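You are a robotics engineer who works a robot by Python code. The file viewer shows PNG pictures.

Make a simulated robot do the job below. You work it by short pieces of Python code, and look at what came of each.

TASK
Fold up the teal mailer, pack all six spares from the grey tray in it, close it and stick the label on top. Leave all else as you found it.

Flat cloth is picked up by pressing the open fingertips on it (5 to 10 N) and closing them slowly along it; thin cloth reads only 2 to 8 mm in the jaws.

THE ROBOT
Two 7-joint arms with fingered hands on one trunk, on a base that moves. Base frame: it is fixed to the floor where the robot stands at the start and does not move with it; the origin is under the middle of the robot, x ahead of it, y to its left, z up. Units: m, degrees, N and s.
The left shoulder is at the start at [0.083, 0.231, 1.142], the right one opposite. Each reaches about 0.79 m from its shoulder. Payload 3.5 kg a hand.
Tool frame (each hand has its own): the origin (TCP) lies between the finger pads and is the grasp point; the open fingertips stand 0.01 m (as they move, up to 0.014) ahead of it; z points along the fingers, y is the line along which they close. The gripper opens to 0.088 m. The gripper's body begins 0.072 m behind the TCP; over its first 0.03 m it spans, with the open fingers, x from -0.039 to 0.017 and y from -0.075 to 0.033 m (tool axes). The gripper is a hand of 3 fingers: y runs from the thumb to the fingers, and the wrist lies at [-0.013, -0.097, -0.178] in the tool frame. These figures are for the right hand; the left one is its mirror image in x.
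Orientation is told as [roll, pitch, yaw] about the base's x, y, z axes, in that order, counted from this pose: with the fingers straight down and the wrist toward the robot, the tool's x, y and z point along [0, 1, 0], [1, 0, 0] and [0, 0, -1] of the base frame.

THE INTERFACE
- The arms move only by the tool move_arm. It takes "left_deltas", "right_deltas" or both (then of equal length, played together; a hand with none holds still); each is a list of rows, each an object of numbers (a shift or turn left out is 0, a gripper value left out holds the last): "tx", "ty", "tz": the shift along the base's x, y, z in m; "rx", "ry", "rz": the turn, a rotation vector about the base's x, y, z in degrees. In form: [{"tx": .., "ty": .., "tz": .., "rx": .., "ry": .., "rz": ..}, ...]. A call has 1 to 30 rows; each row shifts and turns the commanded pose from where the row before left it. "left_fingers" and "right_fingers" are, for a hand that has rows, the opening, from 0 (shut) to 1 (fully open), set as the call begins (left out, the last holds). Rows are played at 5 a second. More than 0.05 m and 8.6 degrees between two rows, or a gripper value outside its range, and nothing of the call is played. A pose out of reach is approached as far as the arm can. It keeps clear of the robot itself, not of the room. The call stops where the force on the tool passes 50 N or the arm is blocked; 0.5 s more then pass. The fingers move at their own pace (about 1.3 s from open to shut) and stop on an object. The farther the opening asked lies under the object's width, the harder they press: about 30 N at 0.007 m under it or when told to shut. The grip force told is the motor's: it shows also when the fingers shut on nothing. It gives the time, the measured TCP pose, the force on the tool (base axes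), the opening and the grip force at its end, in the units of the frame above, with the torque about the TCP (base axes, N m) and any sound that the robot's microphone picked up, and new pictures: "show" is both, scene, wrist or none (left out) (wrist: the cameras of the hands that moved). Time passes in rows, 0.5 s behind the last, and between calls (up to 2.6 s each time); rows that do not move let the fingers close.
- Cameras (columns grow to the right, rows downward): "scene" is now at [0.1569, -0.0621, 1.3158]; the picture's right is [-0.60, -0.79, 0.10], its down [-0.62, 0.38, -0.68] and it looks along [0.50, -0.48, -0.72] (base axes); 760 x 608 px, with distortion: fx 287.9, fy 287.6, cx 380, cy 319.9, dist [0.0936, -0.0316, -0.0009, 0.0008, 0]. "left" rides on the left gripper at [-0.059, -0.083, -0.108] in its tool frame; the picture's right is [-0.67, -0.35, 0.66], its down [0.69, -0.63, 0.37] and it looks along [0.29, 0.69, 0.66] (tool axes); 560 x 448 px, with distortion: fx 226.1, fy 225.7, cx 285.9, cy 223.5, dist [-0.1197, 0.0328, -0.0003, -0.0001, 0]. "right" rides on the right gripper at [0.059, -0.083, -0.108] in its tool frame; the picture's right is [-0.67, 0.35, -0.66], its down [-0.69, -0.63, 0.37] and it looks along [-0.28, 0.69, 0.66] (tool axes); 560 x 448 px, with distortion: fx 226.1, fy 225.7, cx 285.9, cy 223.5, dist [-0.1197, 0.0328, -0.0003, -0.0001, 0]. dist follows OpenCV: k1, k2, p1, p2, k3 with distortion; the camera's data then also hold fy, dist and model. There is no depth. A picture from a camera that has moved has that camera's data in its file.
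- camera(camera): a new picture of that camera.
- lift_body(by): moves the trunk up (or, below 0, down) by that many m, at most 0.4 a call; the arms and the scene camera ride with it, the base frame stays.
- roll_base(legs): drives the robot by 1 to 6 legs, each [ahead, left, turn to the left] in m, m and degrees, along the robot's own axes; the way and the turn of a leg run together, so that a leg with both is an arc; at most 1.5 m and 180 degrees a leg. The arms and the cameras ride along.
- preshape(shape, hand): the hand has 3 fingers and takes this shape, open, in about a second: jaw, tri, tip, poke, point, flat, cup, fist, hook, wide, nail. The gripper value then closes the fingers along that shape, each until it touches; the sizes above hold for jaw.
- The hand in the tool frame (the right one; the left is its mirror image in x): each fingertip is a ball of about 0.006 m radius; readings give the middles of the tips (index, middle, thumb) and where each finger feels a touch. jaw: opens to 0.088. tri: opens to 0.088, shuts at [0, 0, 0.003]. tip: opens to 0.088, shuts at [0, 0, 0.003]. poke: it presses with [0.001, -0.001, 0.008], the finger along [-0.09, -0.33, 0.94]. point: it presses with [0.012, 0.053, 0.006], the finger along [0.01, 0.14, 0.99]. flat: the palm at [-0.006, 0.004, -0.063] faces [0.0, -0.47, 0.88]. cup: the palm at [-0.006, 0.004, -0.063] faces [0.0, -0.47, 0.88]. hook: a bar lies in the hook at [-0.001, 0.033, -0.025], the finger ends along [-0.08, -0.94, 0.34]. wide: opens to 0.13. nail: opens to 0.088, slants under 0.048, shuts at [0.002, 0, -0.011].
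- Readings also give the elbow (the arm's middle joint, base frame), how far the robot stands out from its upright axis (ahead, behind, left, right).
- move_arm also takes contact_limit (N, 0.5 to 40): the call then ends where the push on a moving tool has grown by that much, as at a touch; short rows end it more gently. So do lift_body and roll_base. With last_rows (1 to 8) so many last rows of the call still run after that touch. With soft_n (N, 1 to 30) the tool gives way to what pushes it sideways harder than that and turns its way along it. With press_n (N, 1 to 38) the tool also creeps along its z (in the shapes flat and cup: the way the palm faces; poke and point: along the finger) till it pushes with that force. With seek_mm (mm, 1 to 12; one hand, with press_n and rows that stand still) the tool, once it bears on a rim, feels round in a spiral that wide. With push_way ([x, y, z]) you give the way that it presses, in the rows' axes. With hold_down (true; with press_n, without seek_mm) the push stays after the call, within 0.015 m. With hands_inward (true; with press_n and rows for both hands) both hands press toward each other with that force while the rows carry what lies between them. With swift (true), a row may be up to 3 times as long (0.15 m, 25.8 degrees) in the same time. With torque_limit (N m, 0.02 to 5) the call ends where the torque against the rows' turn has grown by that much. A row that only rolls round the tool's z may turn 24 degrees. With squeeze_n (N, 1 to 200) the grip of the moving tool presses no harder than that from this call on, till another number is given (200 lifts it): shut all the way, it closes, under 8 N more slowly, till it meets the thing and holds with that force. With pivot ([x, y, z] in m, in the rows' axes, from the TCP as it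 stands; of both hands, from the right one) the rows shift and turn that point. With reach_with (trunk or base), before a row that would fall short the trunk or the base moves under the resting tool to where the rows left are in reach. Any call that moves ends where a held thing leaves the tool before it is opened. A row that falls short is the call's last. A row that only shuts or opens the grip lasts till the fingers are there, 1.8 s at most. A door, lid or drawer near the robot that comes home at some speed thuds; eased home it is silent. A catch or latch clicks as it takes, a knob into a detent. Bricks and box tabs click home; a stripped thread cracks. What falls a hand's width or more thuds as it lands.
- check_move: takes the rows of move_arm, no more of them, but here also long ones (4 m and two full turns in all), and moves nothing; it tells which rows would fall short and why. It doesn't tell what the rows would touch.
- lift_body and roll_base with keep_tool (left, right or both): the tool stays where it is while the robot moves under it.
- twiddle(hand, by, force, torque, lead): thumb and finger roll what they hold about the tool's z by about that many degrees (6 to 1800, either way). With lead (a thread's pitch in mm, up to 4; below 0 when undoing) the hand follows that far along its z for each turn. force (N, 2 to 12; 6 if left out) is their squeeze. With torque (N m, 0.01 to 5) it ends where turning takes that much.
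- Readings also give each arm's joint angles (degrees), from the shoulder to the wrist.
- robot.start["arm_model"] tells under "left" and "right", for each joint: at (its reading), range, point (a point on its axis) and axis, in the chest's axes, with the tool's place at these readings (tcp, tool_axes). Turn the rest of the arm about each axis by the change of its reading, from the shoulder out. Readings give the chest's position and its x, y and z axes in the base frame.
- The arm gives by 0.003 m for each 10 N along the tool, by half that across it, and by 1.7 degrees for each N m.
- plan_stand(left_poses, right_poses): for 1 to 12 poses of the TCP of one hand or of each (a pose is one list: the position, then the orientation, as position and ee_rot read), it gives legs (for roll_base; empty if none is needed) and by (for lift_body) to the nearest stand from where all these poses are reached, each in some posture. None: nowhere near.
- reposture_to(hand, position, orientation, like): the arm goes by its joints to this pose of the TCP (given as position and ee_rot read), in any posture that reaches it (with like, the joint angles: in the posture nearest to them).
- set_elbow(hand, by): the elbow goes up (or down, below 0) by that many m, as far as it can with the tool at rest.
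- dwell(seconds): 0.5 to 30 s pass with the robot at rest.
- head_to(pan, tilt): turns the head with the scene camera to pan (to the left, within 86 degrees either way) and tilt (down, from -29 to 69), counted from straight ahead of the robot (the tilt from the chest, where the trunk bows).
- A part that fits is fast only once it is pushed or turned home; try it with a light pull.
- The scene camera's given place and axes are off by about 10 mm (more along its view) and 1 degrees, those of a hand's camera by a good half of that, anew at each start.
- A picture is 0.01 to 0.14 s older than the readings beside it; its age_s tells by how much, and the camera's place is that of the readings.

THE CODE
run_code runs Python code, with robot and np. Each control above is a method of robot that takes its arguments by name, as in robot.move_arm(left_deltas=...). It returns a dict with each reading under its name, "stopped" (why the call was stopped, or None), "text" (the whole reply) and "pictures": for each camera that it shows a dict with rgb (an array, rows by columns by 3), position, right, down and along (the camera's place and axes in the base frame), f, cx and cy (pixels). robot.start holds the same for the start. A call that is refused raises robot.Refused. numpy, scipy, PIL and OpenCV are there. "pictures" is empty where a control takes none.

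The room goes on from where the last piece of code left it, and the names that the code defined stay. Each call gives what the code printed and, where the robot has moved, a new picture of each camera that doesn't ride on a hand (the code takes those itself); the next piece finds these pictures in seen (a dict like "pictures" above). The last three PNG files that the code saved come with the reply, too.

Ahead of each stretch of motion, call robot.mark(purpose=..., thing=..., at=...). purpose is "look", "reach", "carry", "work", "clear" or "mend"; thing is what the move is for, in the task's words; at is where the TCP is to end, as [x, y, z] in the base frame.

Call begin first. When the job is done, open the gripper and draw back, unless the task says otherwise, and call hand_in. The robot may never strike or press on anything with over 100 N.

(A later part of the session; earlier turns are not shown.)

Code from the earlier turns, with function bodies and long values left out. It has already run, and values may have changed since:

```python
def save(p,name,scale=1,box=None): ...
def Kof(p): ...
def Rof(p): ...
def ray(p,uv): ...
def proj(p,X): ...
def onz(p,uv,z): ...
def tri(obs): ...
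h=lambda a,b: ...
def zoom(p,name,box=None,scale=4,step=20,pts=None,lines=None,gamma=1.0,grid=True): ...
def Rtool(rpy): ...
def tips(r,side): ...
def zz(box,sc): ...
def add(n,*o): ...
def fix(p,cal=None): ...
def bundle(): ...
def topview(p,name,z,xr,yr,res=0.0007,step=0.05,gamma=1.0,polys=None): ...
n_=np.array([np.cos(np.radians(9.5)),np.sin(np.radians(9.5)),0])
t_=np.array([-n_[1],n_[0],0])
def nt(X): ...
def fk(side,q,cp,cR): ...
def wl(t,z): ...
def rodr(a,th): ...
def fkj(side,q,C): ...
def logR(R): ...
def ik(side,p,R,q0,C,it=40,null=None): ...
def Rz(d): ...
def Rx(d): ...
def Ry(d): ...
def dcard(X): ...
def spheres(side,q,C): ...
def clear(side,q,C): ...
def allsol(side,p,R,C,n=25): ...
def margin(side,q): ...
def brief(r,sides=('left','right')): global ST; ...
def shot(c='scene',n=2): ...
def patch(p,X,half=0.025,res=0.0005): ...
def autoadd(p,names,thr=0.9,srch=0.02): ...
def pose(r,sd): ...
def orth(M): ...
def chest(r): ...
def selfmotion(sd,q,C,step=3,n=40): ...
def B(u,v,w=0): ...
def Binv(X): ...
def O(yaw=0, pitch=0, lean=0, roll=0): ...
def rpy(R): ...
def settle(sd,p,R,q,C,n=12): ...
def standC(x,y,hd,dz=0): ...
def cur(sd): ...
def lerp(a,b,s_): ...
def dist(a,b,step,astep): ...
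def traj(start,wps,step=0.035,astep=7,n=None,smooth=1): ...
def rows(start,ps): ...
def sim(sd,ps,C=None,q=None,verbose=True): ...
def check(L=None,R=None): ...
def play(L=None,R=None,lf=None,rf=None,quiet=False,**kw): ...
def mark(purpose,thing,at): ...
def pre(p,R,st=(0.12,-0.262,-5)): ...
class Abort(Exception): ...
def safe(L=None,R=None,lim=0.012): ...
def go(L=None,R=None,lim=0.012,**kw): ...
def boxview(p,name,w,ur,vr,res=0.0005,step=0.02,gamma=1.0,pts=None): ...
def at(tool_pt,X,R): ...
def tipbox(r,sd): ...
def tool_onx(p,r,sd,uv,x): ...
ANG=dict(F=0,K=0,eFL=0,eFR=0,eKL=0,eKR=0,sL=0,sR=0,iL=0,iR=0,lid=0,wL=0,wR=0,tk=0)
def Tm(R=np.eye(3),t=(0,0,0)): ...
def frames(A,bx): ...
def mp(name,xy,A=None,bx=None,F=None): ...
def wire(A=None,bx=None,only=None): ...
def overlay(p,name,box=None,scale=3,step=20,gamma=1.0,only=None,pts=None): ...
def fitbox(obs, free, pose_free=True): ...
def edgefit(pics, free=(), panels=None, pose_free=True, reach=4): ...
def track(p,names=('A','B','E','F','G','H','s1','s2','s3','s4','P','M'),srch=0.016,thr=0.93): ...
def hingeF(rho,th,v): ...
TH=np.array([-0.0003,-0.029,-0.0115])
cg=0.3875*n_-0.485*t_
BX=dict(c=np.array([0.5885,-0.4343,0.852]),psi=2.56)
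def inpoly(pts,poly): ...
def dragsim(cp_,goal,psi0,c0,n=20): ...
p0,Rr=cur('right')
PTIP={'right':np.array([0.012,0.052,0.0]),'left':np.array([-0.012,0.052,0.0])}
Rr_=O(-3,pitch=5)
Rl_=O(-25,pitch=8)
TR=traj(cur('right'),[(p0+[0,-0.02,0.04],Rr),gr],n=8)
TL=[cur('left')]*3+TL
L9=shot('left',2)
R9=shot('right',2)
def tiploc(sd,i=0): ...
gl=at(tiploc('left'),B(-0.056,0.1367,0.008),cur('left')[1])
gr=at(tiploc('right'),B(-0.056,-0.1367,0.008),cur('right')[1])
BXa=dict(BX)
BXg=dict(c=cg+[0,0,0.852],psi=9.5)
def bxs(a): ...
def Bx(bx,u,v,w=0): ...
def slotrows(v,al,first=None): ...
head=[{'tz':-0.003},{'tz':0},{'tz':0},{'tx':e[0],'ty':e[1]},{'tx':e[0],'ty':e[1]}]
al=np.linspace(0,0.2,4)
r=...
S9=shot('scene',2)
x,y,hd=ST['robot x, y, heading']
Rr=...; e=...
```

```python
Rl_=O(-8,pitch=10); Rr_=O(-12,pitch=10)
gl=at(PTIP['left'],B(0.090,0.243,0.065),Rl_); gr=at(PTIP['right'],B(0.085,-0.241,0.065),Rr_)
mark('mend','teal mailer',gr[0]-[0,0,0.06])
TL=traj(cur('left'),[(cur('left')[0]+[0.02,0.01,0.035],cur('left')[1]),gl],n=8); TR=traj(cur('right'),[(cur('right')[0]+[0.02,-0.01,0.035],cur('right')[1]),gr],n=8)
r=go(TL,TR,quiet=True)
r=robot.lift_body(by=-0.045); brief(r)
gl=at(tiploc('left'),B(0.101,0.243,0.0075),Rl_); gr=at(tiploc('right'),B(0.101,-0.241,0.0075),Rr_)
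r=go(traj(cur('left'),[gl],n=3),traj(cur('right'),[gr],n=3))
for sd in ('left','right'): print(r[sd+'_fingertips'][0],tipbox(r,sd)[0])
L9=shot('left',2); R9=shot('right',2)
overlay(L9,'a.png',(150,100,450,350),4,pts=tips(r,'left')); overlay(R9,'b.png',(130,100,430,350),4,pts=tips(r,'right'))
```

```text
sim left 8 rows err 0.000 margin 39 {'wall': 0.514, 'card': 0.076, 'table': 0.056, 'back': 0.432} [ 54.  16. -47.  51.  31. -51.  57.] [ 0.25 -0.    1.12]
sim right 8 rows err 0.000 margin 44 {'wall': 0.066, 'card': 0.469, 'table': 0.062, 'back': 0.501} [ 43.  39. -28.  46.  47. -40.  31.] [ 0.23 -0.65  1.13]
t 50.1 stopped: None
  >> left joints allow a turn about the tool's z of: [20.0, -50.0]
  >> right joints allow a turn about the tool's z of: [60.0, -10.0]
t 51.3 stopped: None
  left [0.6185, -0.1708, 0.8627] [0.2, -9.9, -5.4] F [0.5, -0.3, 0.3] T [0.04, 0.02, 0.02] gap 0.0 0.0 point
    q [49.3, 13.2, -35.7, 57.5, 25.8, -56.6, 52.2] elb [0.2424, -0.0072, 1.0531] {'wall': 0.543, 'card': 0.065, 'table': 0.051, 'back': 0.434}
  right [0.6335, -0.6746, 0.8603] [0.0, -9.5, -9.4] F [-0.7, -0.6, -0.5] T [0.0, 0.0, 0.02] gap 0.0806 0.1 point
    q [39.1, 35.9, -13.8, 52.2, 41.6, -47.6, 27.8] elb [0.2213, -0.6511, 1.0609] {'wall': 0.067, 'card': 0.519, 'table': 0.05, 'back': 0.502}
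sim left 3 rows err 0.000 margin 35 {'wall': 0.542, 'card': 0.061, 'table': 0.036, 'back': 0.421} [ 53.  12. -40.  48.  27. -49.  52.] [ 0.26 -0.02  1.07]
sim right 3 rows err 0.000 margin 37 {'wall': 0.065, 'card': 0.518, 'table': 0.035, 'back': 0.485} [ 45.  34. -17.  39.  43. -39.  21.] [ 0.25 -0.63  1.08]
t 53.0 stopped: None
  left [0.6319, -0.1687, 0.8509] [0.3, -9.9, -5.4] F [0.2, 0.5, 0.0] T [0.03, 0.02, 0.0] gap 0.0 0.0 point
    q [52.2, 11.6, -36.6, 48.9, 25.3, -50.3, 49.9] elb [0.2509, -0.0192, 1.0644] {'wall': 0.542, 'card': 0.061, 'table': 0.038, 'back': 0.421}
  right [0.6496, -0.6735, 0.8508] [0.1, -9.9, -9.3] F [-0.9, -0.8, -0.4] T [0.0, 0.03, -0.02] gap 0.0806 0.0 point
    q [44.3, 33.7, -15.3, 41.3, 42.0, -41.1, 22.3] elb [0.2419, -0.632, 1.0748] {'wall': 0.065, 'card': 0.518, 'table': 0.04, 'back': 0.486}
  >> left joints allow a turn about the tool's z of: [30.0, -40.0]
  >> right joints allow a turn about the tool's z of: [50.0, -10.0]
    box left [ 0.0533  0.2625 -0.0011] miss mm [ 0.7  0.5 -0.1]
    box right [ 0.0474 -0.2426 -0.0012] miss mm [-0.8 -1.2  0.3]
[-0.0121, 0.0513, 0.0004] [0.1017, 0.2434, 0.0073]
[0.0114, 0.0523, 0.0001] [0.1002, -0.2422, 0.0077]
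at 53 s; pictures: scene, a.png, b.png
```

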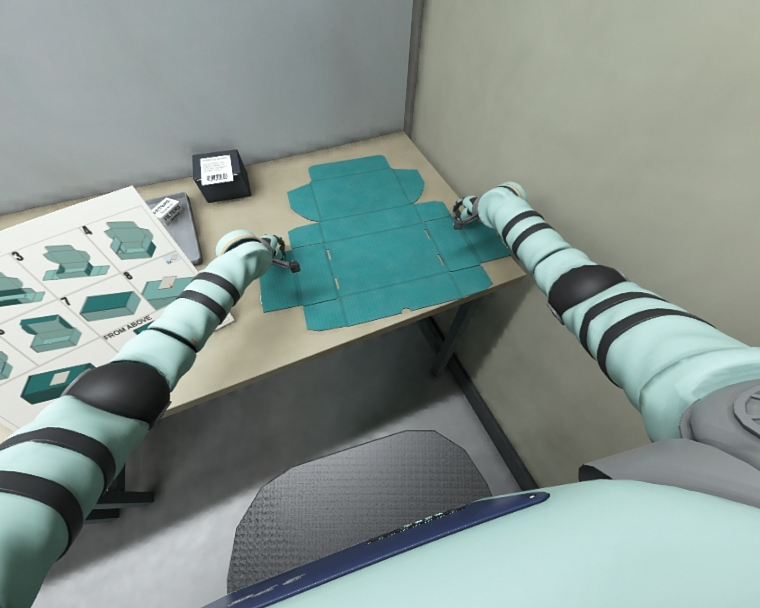

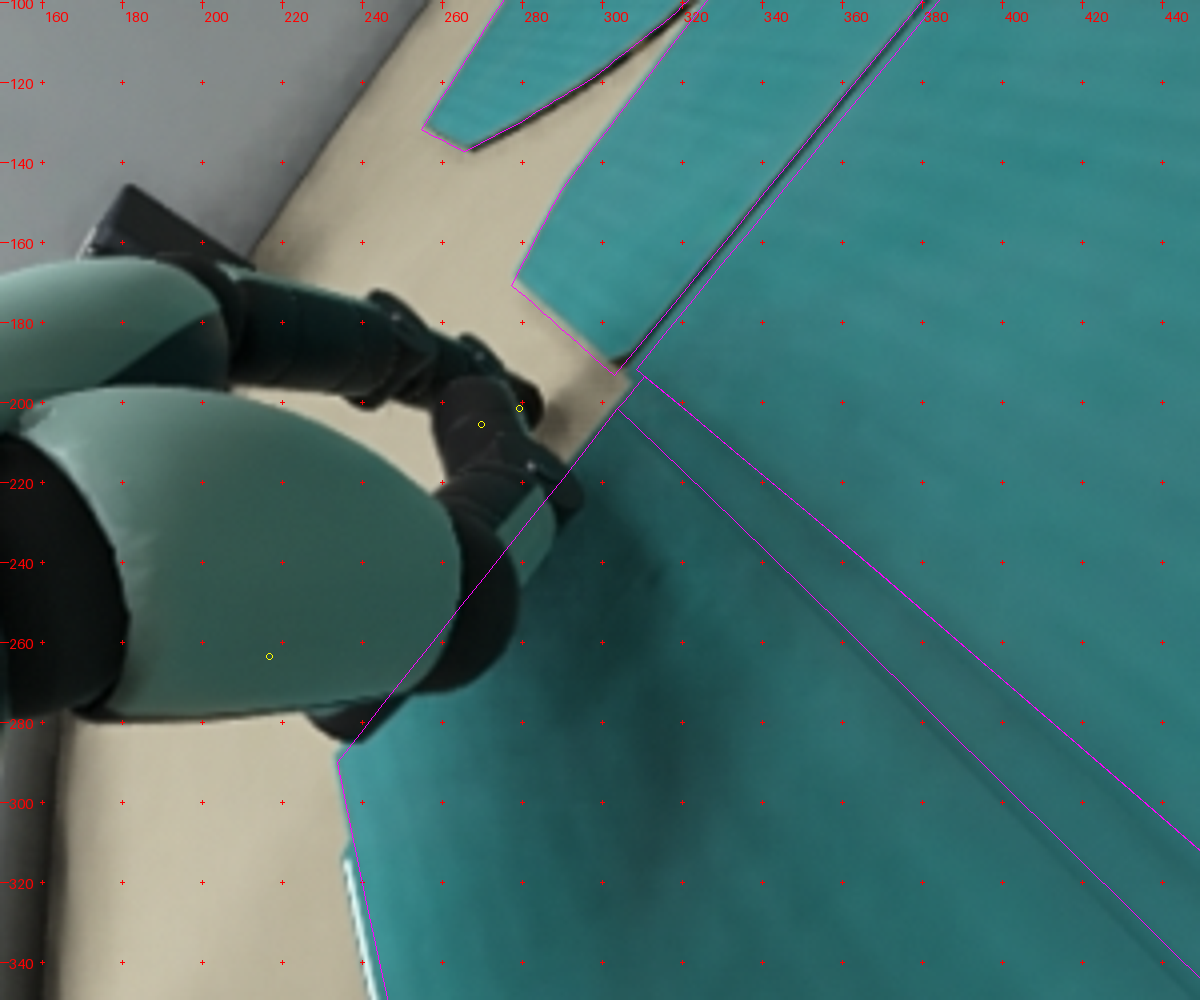

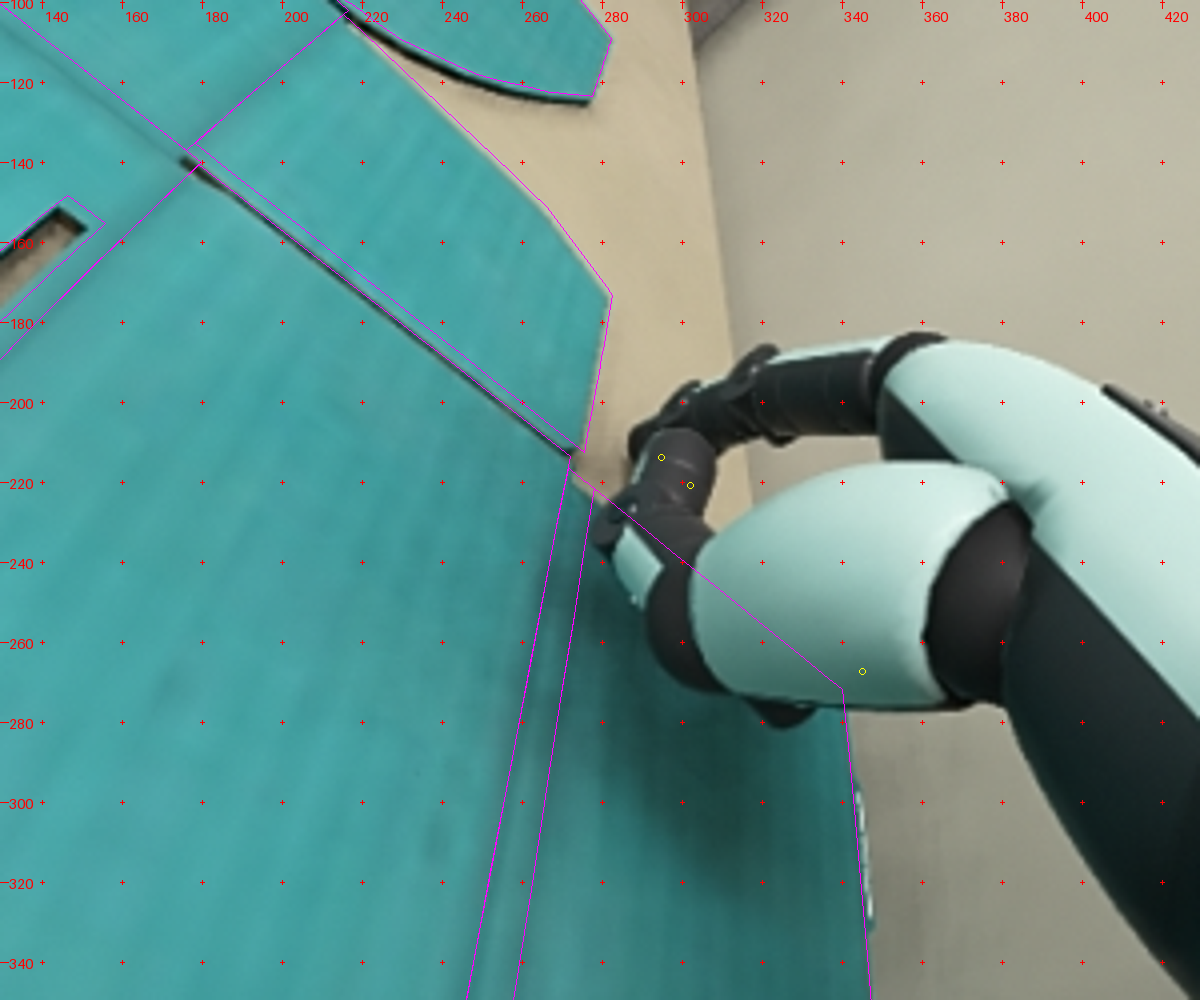

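```python
BXa=dict(BX)
def edgerows(v,al):
    X=[Bx(bxs(a),0.090,v) for a in al]; return [{'tx':float(d[0]),'ty':float(d[1])} for d in np.diff(X,axis=0)]
e=Rz(BX['psi'])@np.array([-0.0055,0,0]); head=[{'tz':-0.0045},{'tz':0},{'tx':e[0],'ty':e[1]},{'tx':e[0],'ty':e[1]}]
al=np.linspace(0,0.3,5)
mark('carry','teal mailer',cur('right')[0]+Bx(BXg,0.09,-0.242)-B(0.1,-0.242))
r=robot.move_arm(left_deltas=head+edgerows(0.243,al),right_deltas=head+edgerows(-0.242,al),press_n=3,push_way=[0,0,-1]); brief(r)
for sd in ('left','right'): print(r[sd+'_fingertips'][0],tipbox(r,sd)[0])
BX=bxs(0.3)
S9=shot('scene',2); overlay(S9,'a.png',(220,150,560,400),4)
```

```text
t 55.1 stopped: None
  left [0.5739, -0.1606, 0.8432] [-0.2, -10.3, -5.2] F [1.6, 0.7, 4.2] T [-0.05, -0.15, 0.03] gap 0.0 0.1 point
    q [39.3, 15.8, -35.0, 71.2, 22.3, -60.8, 55.5] elb [0.2008, 0.0147, 1.0204] {'wall': 0.561, 'card': 0.055, 'table': 0.03, 'back': 0.478}
  right [0.6094, -0.6637, 0.8445] [0.1, -10.3, -9.5] F [0.7, -0.8, 3.4] T [0.0, -0.19, -0.02] gap 0.0001 0.0 point
    q [32.9, 35.2, -12.8, 60.1, 37.1, -48.2, 32.6] elb [0.1932, -0.6561, 1.0427] {'wall': 0.082, 'card': 0.504, 'table': 0.032, 'back': 0.525}
  >> left_touch: [[-0.0118, 0.053, 0.0032], -, -]
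  >> right_touch: [[0.0117, 0.0526, 0.0048], -, -]
  >> left joints allow a turn about the tool's z of: [80.0, -80.0]
  >> right joints allow a turn about the tool's z of: [80.0, -50.0]
[-0.0109, 0.0539, 0.0003] [0.0468, 0.2552, 0.0006]
[0.012, 0.0538, -0.0001] [0.062, -0.2304, 0.0022]
at 55 s; pictures: scene, a.png
```

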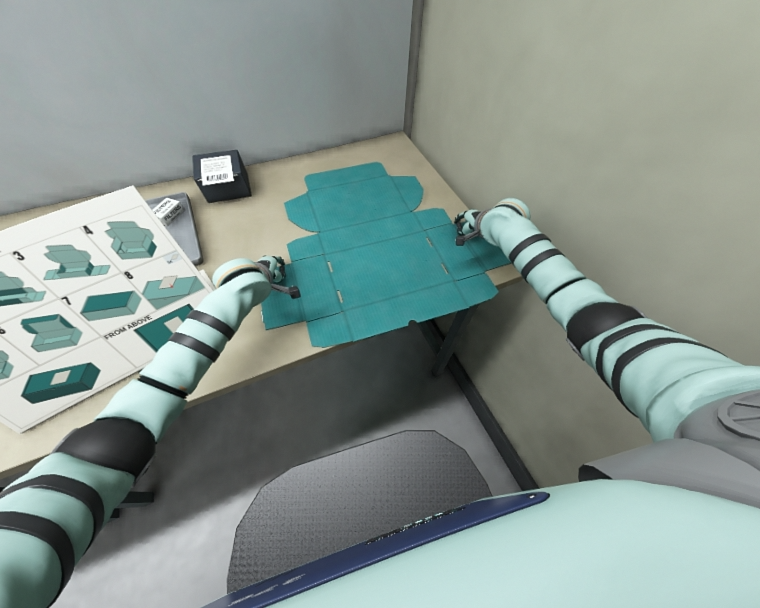

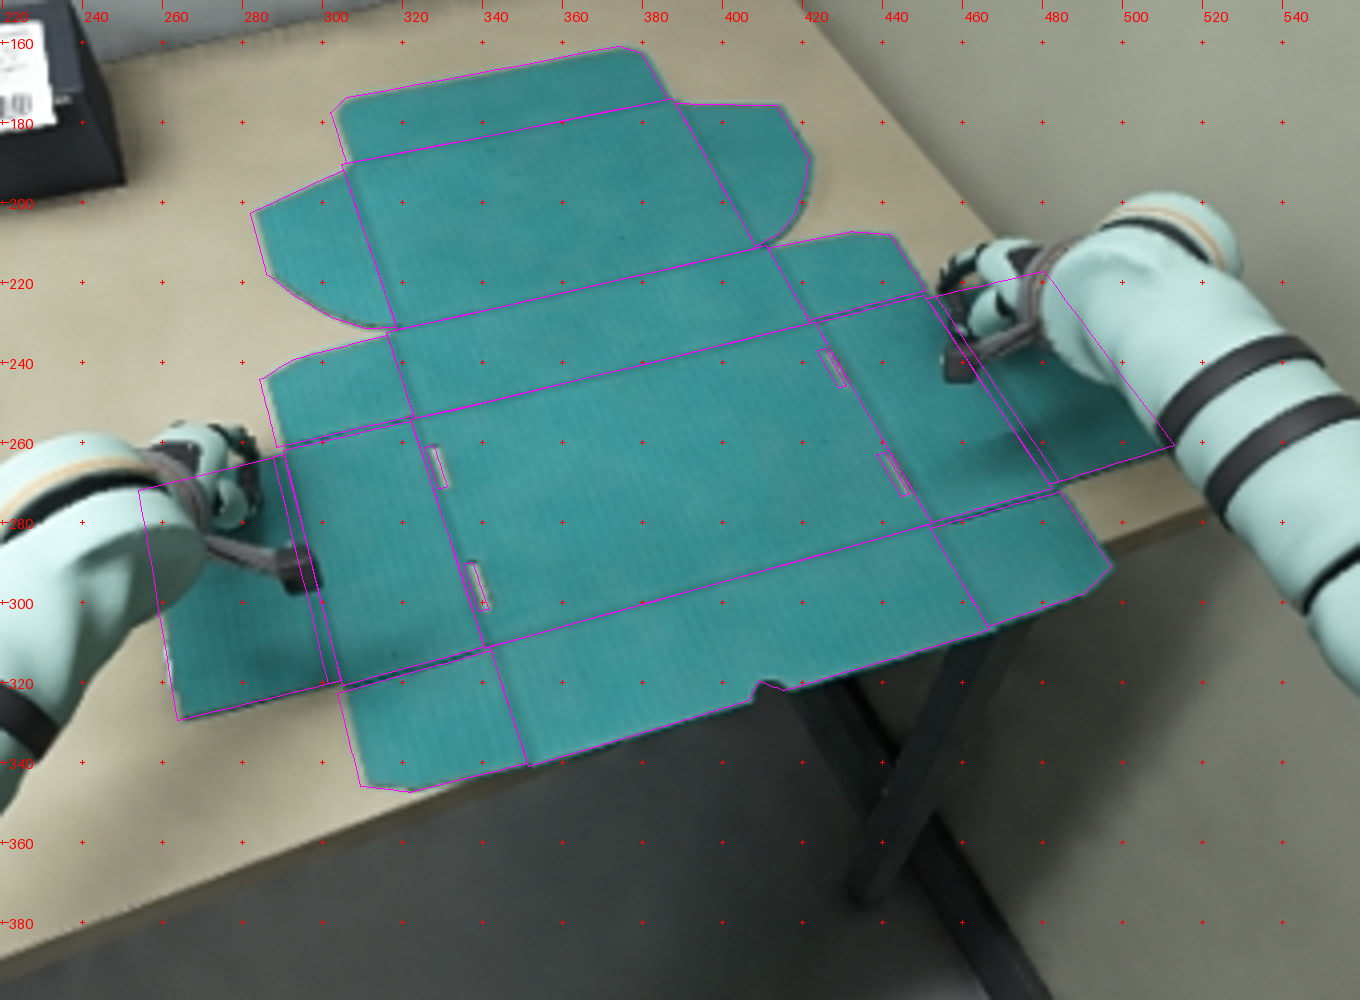

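```python
NEDGE=0.3186
BXa=dict(BX); BXg=dict(c=0.378*n_-0.487*t_+[0,0,0.852],psi=9.5)
al=np.linspace(0,1,9)
rl,rr=edgerows(0.243,al),edgerows(-0.242,al)
def unrows(sd,rw):
    p,Rr=cur(sd); out=[]
    for d in rw: p=p+np.array([d.get('tx',0),d.get('ty',0),d.get('tz',0)]); out.append((p,Rr))
    return out
safe(unrows('left',rl),unrows('right',rr))
mark('carry','teal mailer',unrows('right',rr)[-1][0])
r=robot.move_arm(left_deltas=rl,right_deltas=rr,press_n=3,push_way=[0,0,-1]); brief(r)
BX=dict(BXg)
S9=shot('scene',3); fitbox(track(S9,names=('A','E','F','G','H','s1','s2','s3','s4','P','K1'),thr=0.9),[]); print(nt(BX['c']))
overlay(S9,'a.png',(220,150,580,430),4)
for sd in ('left','right'): print(r[sd+'_fingertips'][0],tipbox(r,sd)[0])
```

```text
sim left 8 rows err 0.000 margin 41 {'wall': 0.564, 'card': 0.057, 'table': 0.028, 'back': 0.491} [ 23.  27. -42. 102.  21. -75.  70.] [0.13 0.08 0.99]
sim right 8 rows err 0.000 margin 58 {'wall': 0.084, 'card': 0.487, 'table': 0.029, 'back': 0.534} [ 18.  43. -18.  86.  34. -55.  52.] [ 0.12 -0.7   1.03]
t 57.2 stopped: None
  left [0.4537, -0.1457, 0.8445] [-0.4, -10.4, -5.1] F [1.7, 0.0, 3.9] T [-0.05, -0.15, -0.01] gap 0.0809 0.0 point
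    q [18.6, 20.4, -34.0, 102.4, 18.7, -74.9, 60.3] elb [0.1014, 0.0544, 0.9695] {'wall': 0.596, 'card': 0.086, 'table': 0.03, 'back': 0.593}
  right [0.5282, -0.6436, 0.8449] [0.0, -10.3, -9.5] F [-0.4, -0.4, 2.7] T [0.03, -0.15, -0.03] gap 0.0807 0.0 point
    q [16.2, 36.0, -8.8, 86.3, 33.3, -59.2, 43.5] elb [0.1138, -0.6762, 1.0066] {'wall': 0.114, 'card': 0.487, 'table': 0.032, 'back': 0.601}
  >> left_touch: [[-0.011, 0.0517, 0.0045], -, -]
  >> right_touch: [[0.0115, 0.0512, 0.0042], -, -]
  >> left joints allow a turn about the tool's z of: [290.0, -40.0]
  >> right joints allow a turn about the tool's z of: [130.0, -110.0]
{} {'c': array([ 0.4534, -0.4265,  0.852 ]), 'psi': np.float64(8.954680195749143)} res [0.6 0.6 0.4 1.2]
[ 0.377 -0.495  0.852]
[-0.0113, 0.0518, -0.0001] [0.0907, 0.254, 0.002]
[0.0112, 0.0519, -0.0003] [0.092, -0.2317, 0.0025]
at 57 s; pictures: scene, a.png
```

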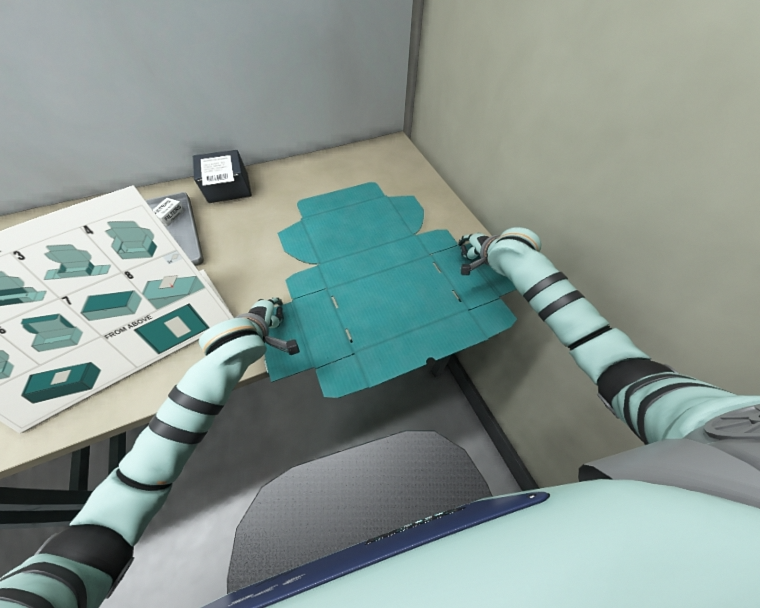

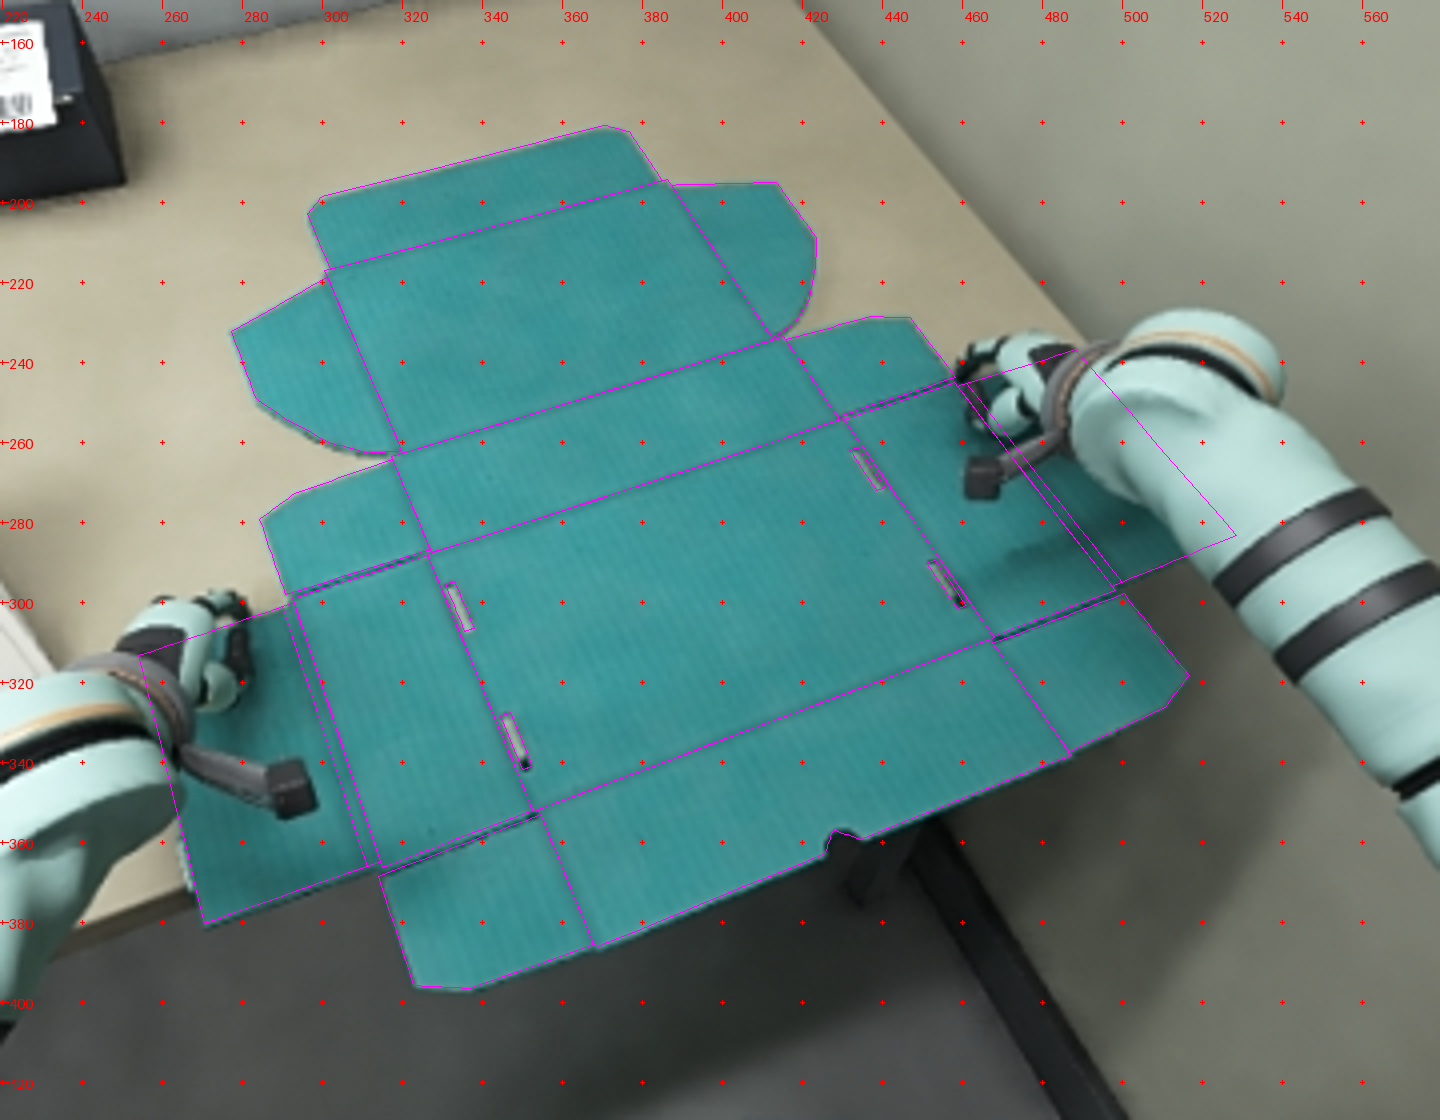

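```python
Rh=O(-55,pitch=1.5); gl=(B(0.012,0.055,0.016),Rh)
Rn=O(0,pitch=28); gr=at(TH,B(-0.19,-0.05,-0.014),Rn)
mark('reach','front wall of the teal mailer',gr[0])
ml=(B(0.02,0.13,0.05),O(-38,pitch=4)); mr=(B(-0.08,-0.13,0.06),O(-6,pitch=18))
r=go(traj(cur('left'),[(cur('left')[0]+[0.002,0,0.025],cur('left')[1]),ml],n=6),traj(cur('right'),[(cur('right')[0]+[0.002,0,0.025],cur('right')[1]),mr],n=6),quiet=True)
robot.preshape(shape='jaw',hand='left'); r=robot.preshape(shape='nail',hand='right'); brief(r,[])
TL=traj(cur('left'),[gl],n=8); TR=traj(cur('right'),[at(TH,B(-0.195,-0.055,0.035),Rn),gr],n=8)
r=go(TL,TR,lf=1,rf=0.5)
mark('work','teal mailer',B(0.012,0.055,0.009))
r=robot.move_arm(left_deltas=[{'tz':-0.005},{'tz':0},{'tz':0},{'tz':0}],press_n=10,hold_down=True); brief(r,['left']); print(tipbox(r,'left'),tipbox(r,'right'))
p=shot('right',2); overlay(p,'a.png',None,2,50,pts=tips(r,'right'))
```

```text
sim left 6 rows err 0.000 margin 39 {'wall': 0.478, 'card': 0.101, 'table': 0.056, 'back': 0.591} [ 46.  19. -54.  94.  44. -80.  62.] [0.23 0.02 1.04]
sim right 6 rows err 0.000 margin 17 {'wall': 0.076, 'card': 0.484, 'table': 0.056, 'back': 0.606} [ -7.  49. -13. 127.  27. -61.  58.] [ 0.   -0.73  1.04]
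t 59.5 stopped: None
  >> left joints allow a turn about the tool's z of: [120.0, -50.0]
  >> right joints allow a turn about the tool's z of: [70.0, -50.0]
t 61.3 stopped: None
sim left 8 rows err 0.000 margin 33 {'wall': 0.401, 'card': 0.208, 'table': 0.058, 'back': 0.608} [ 57.  10. -63.  73.  53. -61.  41.] [ 0.25 -0.04  1.07]
sim right 8 rows err 0.000 margin 9 {'wall': 0.112, 'card': 0.467, 'table': 0.117, 'back': 0.746} [-26.  32. -20. 125. -14. -31.  53.] [-0.12 -0.66  1.01]
t 63.7 stopped: None
  left [0.4554, -0.3687, 0.8688] [0.1, -1.7, -46.1] F [-0.9, 0.6, -0.2] T [-0.01, 0.0, 0.03] gap 0.0822 0.1 jaw
    q [49.9, 7.0, -53.6, 75.1, 49.5, -67.5, 35.5] elb [0.2325, -0.0459, 1.0444] {'wall': 0.404, 'card': 0.218, 'table': 0.06, 'back': 0.619}
  right [0.3046, -0.5013, 0.8433] [-0.2, -28.2, 9.3] F [-0.1, -0.7, -0.8] T [0.01, 0.0, 0.0] gap 0.0439 0.1 nail
    q [-29.6, 25.0, -15.3, 125.8, -2.6, -28.2, 33.7] elb [-0.1326, -0.6279, 0.9951] {'wall': 0.203, 'card': 0.47, 'table': 0.133, 'back': 0.827}
  >> left joints allow a turn about the tool's z of: [70.0, -50.0]
  >> right joints allow a turn about the tool's z of: [30.0, -130.0]
    box left [0.011  0.0567 0.0168] miss mm [-1.3  1.6  0.8]
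    box right [-0.1586 -0.0508 -0.0087] miss mm [ 0.5 -1.   1.8]
t 64.8 stopped: None
  left [0.4567, -0.3689, 0.86] [0.1, -1.8, -46.0] F [-0.3, 1.2, 11.0] T [0.05, 0.0, 0.02] gap 0.0814 0.1 jaw
    q [49.5, 6.5, -54.0, 73.4, 48.5, -65.4, 34.5] elb [0.2338, -0.0488, 1.0407] {'wall': 0.404, 'card': 0.216, 'table': 0.053, 'back': 0.617}
  >> left_mean force: [0.74, 0.71, 8.99]
  >> left_still pressing with: 10
  >> left_touch: [-, [0.0075, 0.053, 0.0097], [-0.0016, -0.0537, 0.0064]]
  >> right_mean force: [0.1, 0.23, -0.06]
  >> left joints allow a turn about the tool's z of: [60.0, -50.0]
[[0.0362, 0.0124, 0.0077], [0.0493, 0.0212, 0.0068], [-0.0161, 0.099, 0.005]] [[-0.1408, -0.0508, 0.0136], [-0.1825, -0.0571, 0.0254], [-0.1912, -0.0492, -0.0118]]
at 65 s; pictures: scene, a.png
```

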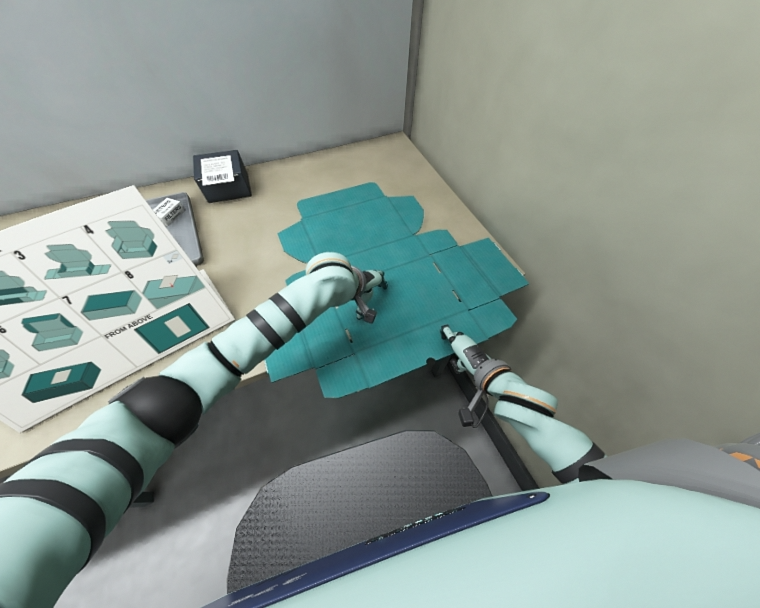

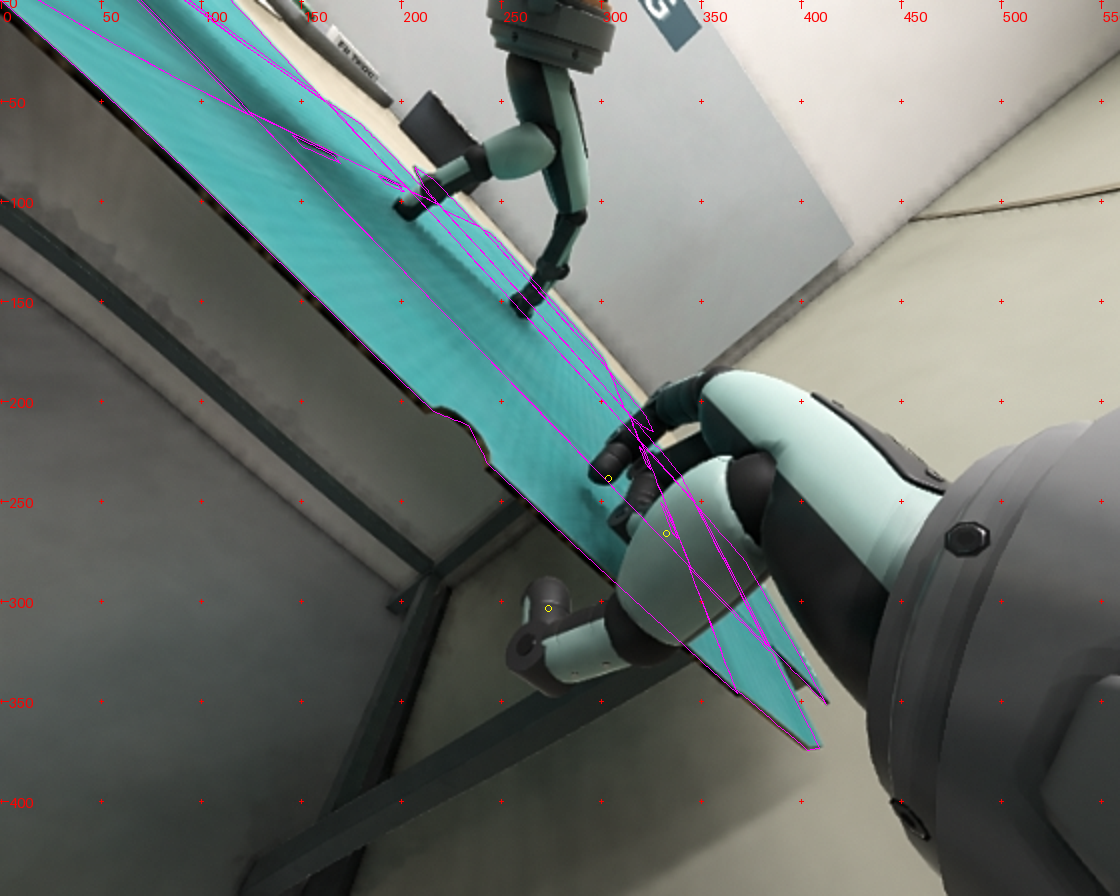

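```python
T=[at(TH,B(-0.178,-0.05,-0.013),Rn),at(TH,B(-0.166,-0.05,-0.013),Rn)]+[at(TH,hingeF(0.0735-0.003*th/50,th,-0.05),O(0,pitch=28-8*max(th,0)/50)) for th in (-2,8,20,32,44,55)]
T+=[T[-1]]*2
mark('work','front wall of the teal mailer',T[-1][0])
r=go(R=T); print(tipbox(r,'right'))
ANG['F']=62
p=shot('right',2); overlay(p,'a.png',None,2,50,only=['F','base','eFL','eFR'])
```

```text
sim right 10 rows err 0.000 margin 11 {'wall': 0.1, 'card': 0.446, 'table': 0.107, 'back': 0.754} [ -7.  43. -23. 133.  18. -65.  60.] [-0.   -0.71  1.01]
t 67.8 stopped: None
  right [0.3597, -0.4927, 0.9039] [0.1, -19.4, 9.3] F [-2.3, -3.3, -3.7] T [0.03, -0.1, 0.06] gap 0.0438 0.0 nail
    q [-11.6, 29.8, -14.0, 133.1, 22.8, -65.2, 41.7] elb [-0.034, -0.6553, 0.9759] {'wall': 0.158, 'card': 0.447, 'table': 0.124, 'back': 0.757}
  >> left_mean force: [1.79, 0.72, 9.78]
  >> left_still pressing with: 10
  >> left_touch: [-, [0.0064, 0.0526, 0.0104], [-0.0029, -0.0531, 0.007]]
  >> right_mean force: [-3.04, -3.07, -3.96]
  >> right_touch: [-, -, [-0.0005, -0.0244, -0.0132]]
  >> right joints allow a turn about the tool's z of: [40.0, -340.0]
    box right [-0.1028 -0.0508  0.0519] miss mm [-1.1 -1.3 -3.3]
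[[-0.0799, -0.0518, 0.0709], [-0.1194, -0.0583, 0.0888], [-0.1321, -0.0506, 0.0535]]
at 68 s; pictures: scene, a.png
```

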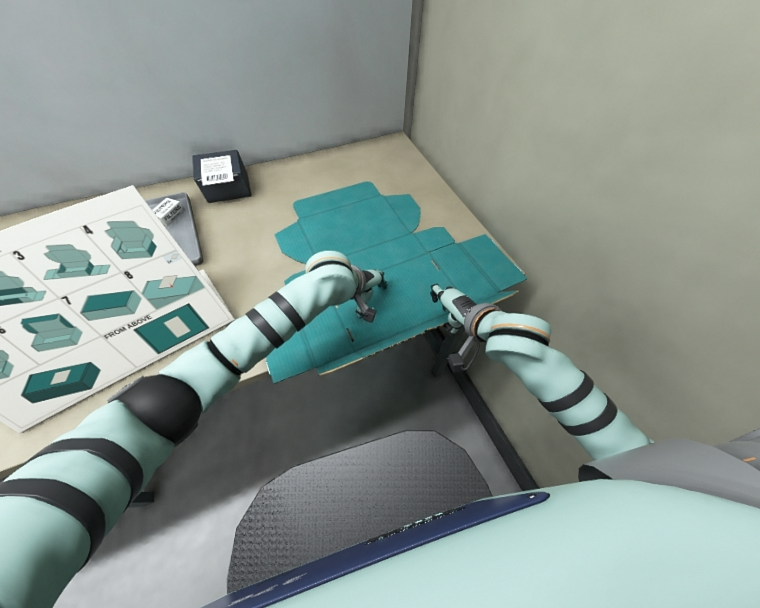

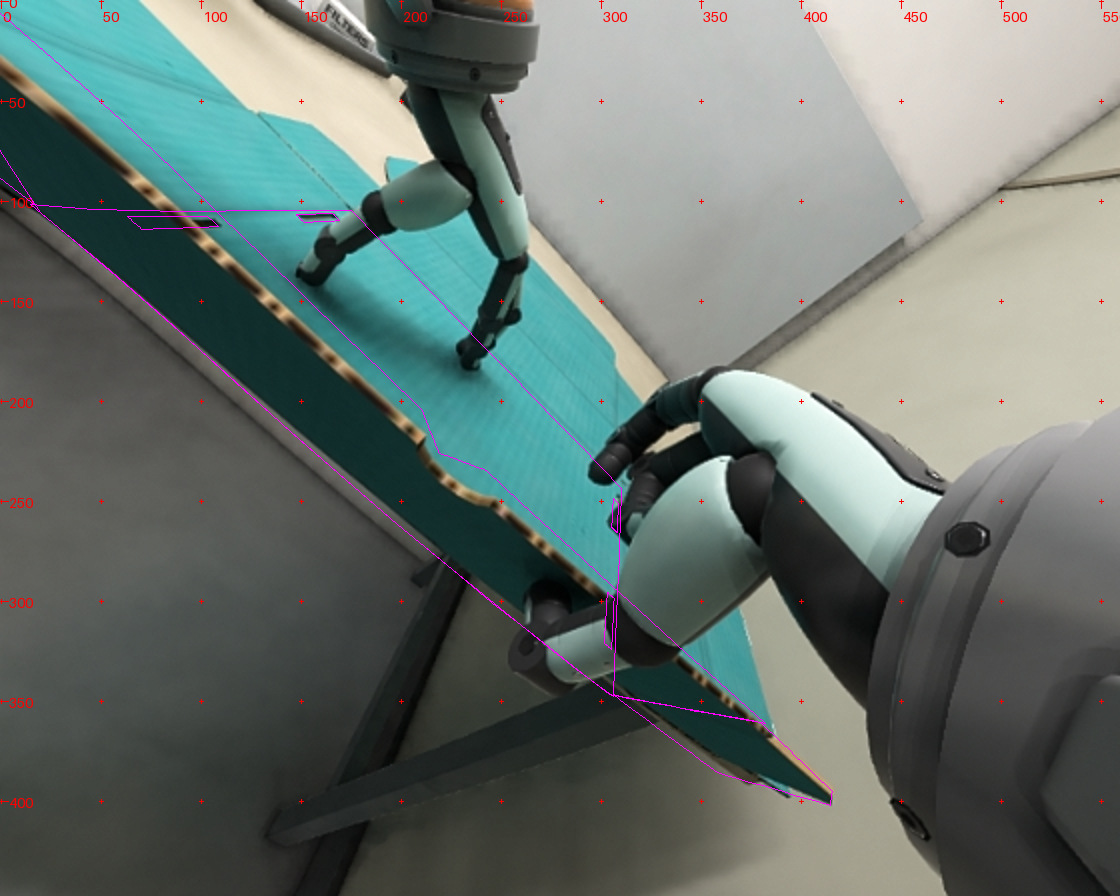

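```python
S9=shot('scene',3); fitbox(track(S9,names=('B','F','G','H','s1','s3','P','I','J'),thr=0.88,srch=0.025),[]); print(nt(BX['c']))
L9=shot('left',2)
overlay(S9,'a.png',(240,160,560,400),4); overlay(L9,'b.png',None,2,50); overlay(p,'c.png',None,2,50,only=['F','base','eFL','eFR'])
print(tipbox(ST,'right'),tipbox(ST,'left'))
```

```text
{} {'c': array([ 0.4579, -0.4215,  0.852 ]), 'psi': np.float64(9.9413304831185)} res [5.6 1.6 0.4 2.2 0.8 3.1]
[ 0.382 -0.491  0.852]
[[-0.0861, -0.0545, 0.0709], [-0.1256, -0.0603, 0.0888], [-0.1383, -0.0524, 0.0535]] [[0.0292, 0.0076, 0.0084], [0.0405, 0.0153, 0.0076], [-0.0209, 0.0919, 0.0068]]
at 71 s; pictures: a.png, b.png, c.png
```

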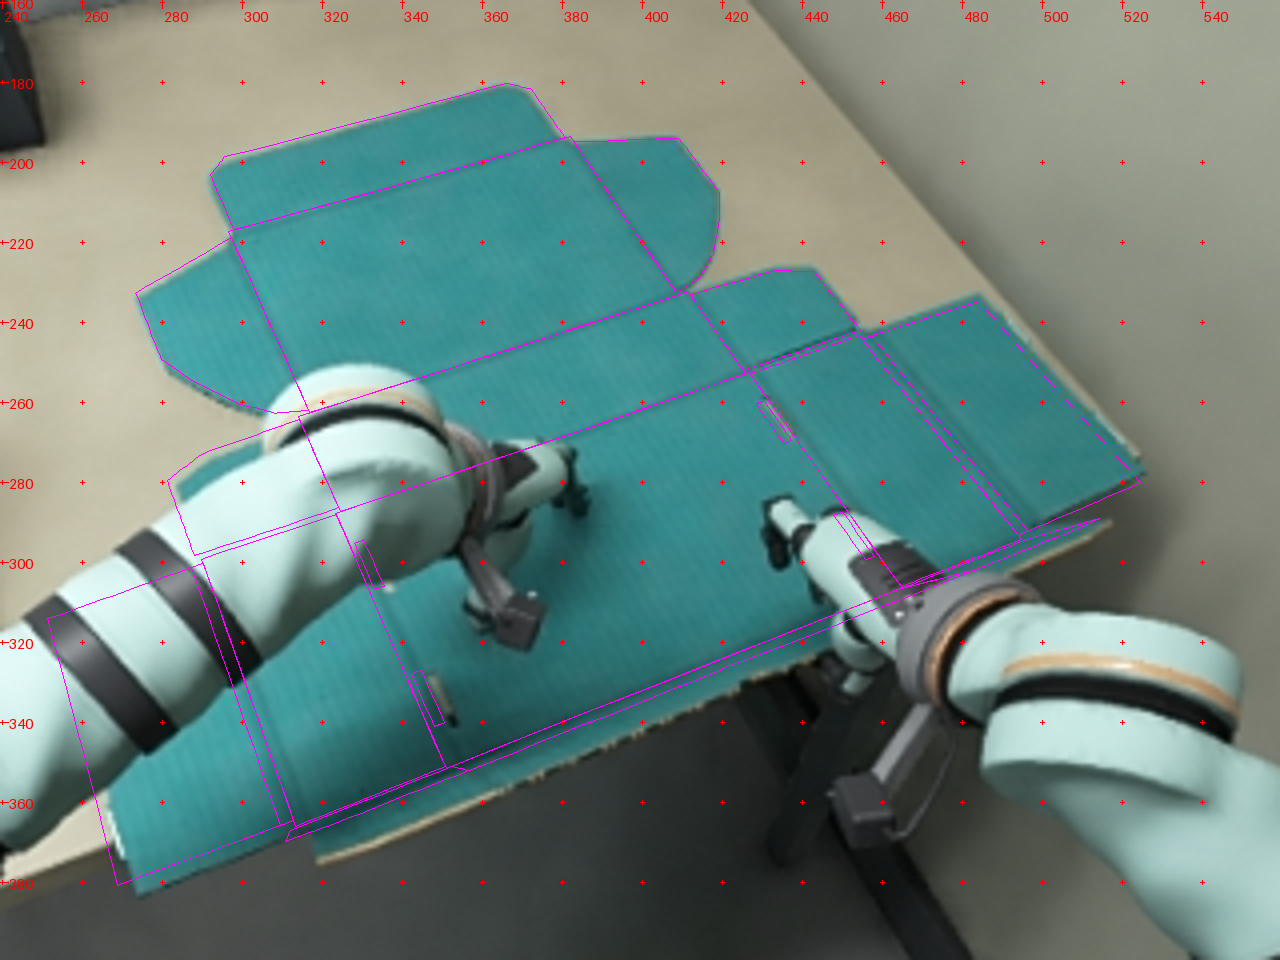

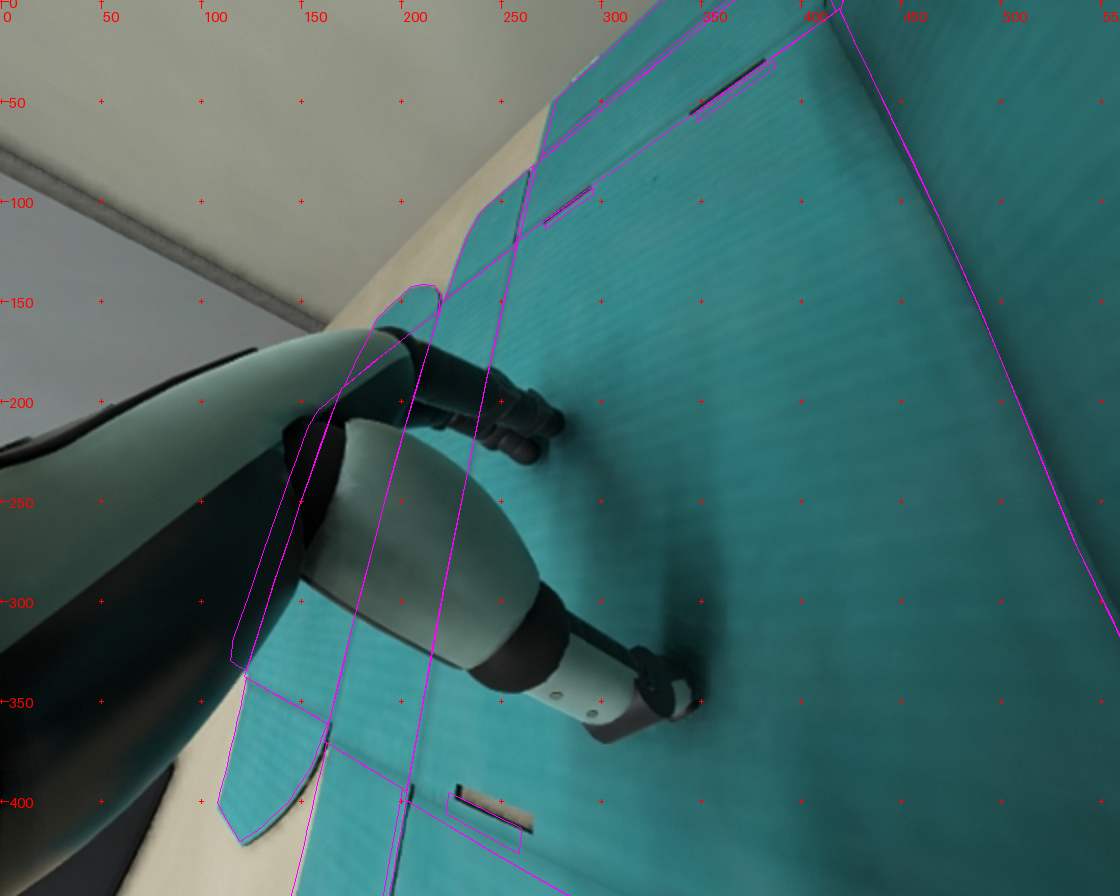

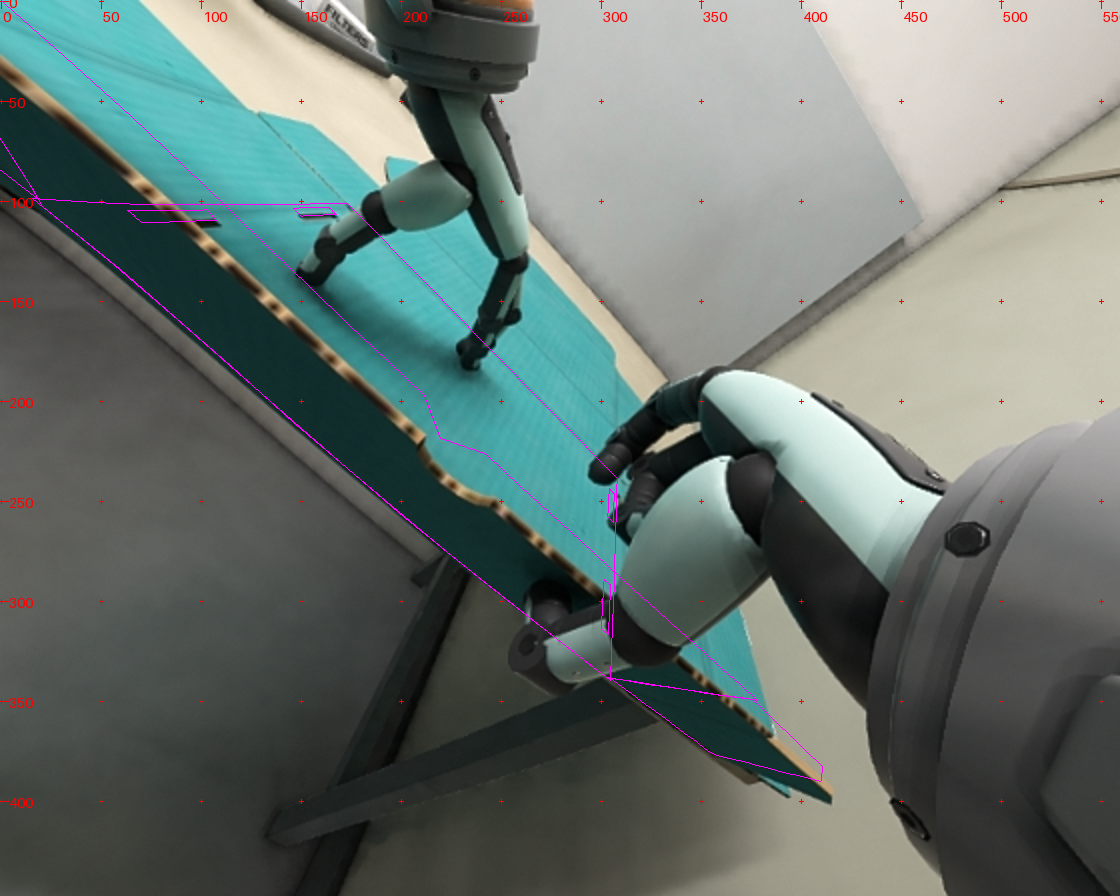

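```python
z=zz((240,160),4)
SL={'s1':(.0488,.1367),'s2':(-.0488,.1367),'s3':(.0488,-.1367),'s4':(-.0488,-.1367)}
fitbox([(S9,'iL',(.082,.0853),z(137,893)),(S9,'iR',(.082,-.0853),z(1147,470)),(S9,'iR',(.082,.0853),z(980,293)),(S9,'wL',(.074,-.146),z(136,294)),(S9,'wR',(.074,.146),z(679,136)),
(S9,'eFL',(.0885,.064),z(316,859)),(S9,'eFR',(.0885,-.064),z(1111,521)),(S9,'base',SL['s2'],z(443,700)),(L9,'base',SL['s1'],h(494,810)),(L9,'base',SL['s3'],h(568,206)),(L9,'base',SL['s4'],h(728,87)),
(p,'F',(.0815,-.0105),h(425,435)),(p,'F',(.0815,.0105),h(499,500))],['F'])
print(nt(BX['c']),tipbox(ST,'right'),tipbox(ST,'left'))
```

```text
{'F': 57.4} {'c': array([ 0.457 , -0.4271,  0.852 ]), 'psi': np.float64(11.208303520693097)} res [0.4 0.9 0.6 1.5 1.  1.2 0.7 0.4 0.8 0.5 0.7 3.9 2.3]
[ 0.38  -0.497  0.852] [[-0.0853, -0.0473, 0.0709], [-0.125, -0.0522, 0.0888], [-0.1374, -0.0441, 0.0535]] [[0.0314, 0.0123, 0.0084], [0.0428, 0.0197, 0.0076], [-0.0169, 0.0977, 0.0068]]
at 71 s; pictures: none, as the robot has not moved
```

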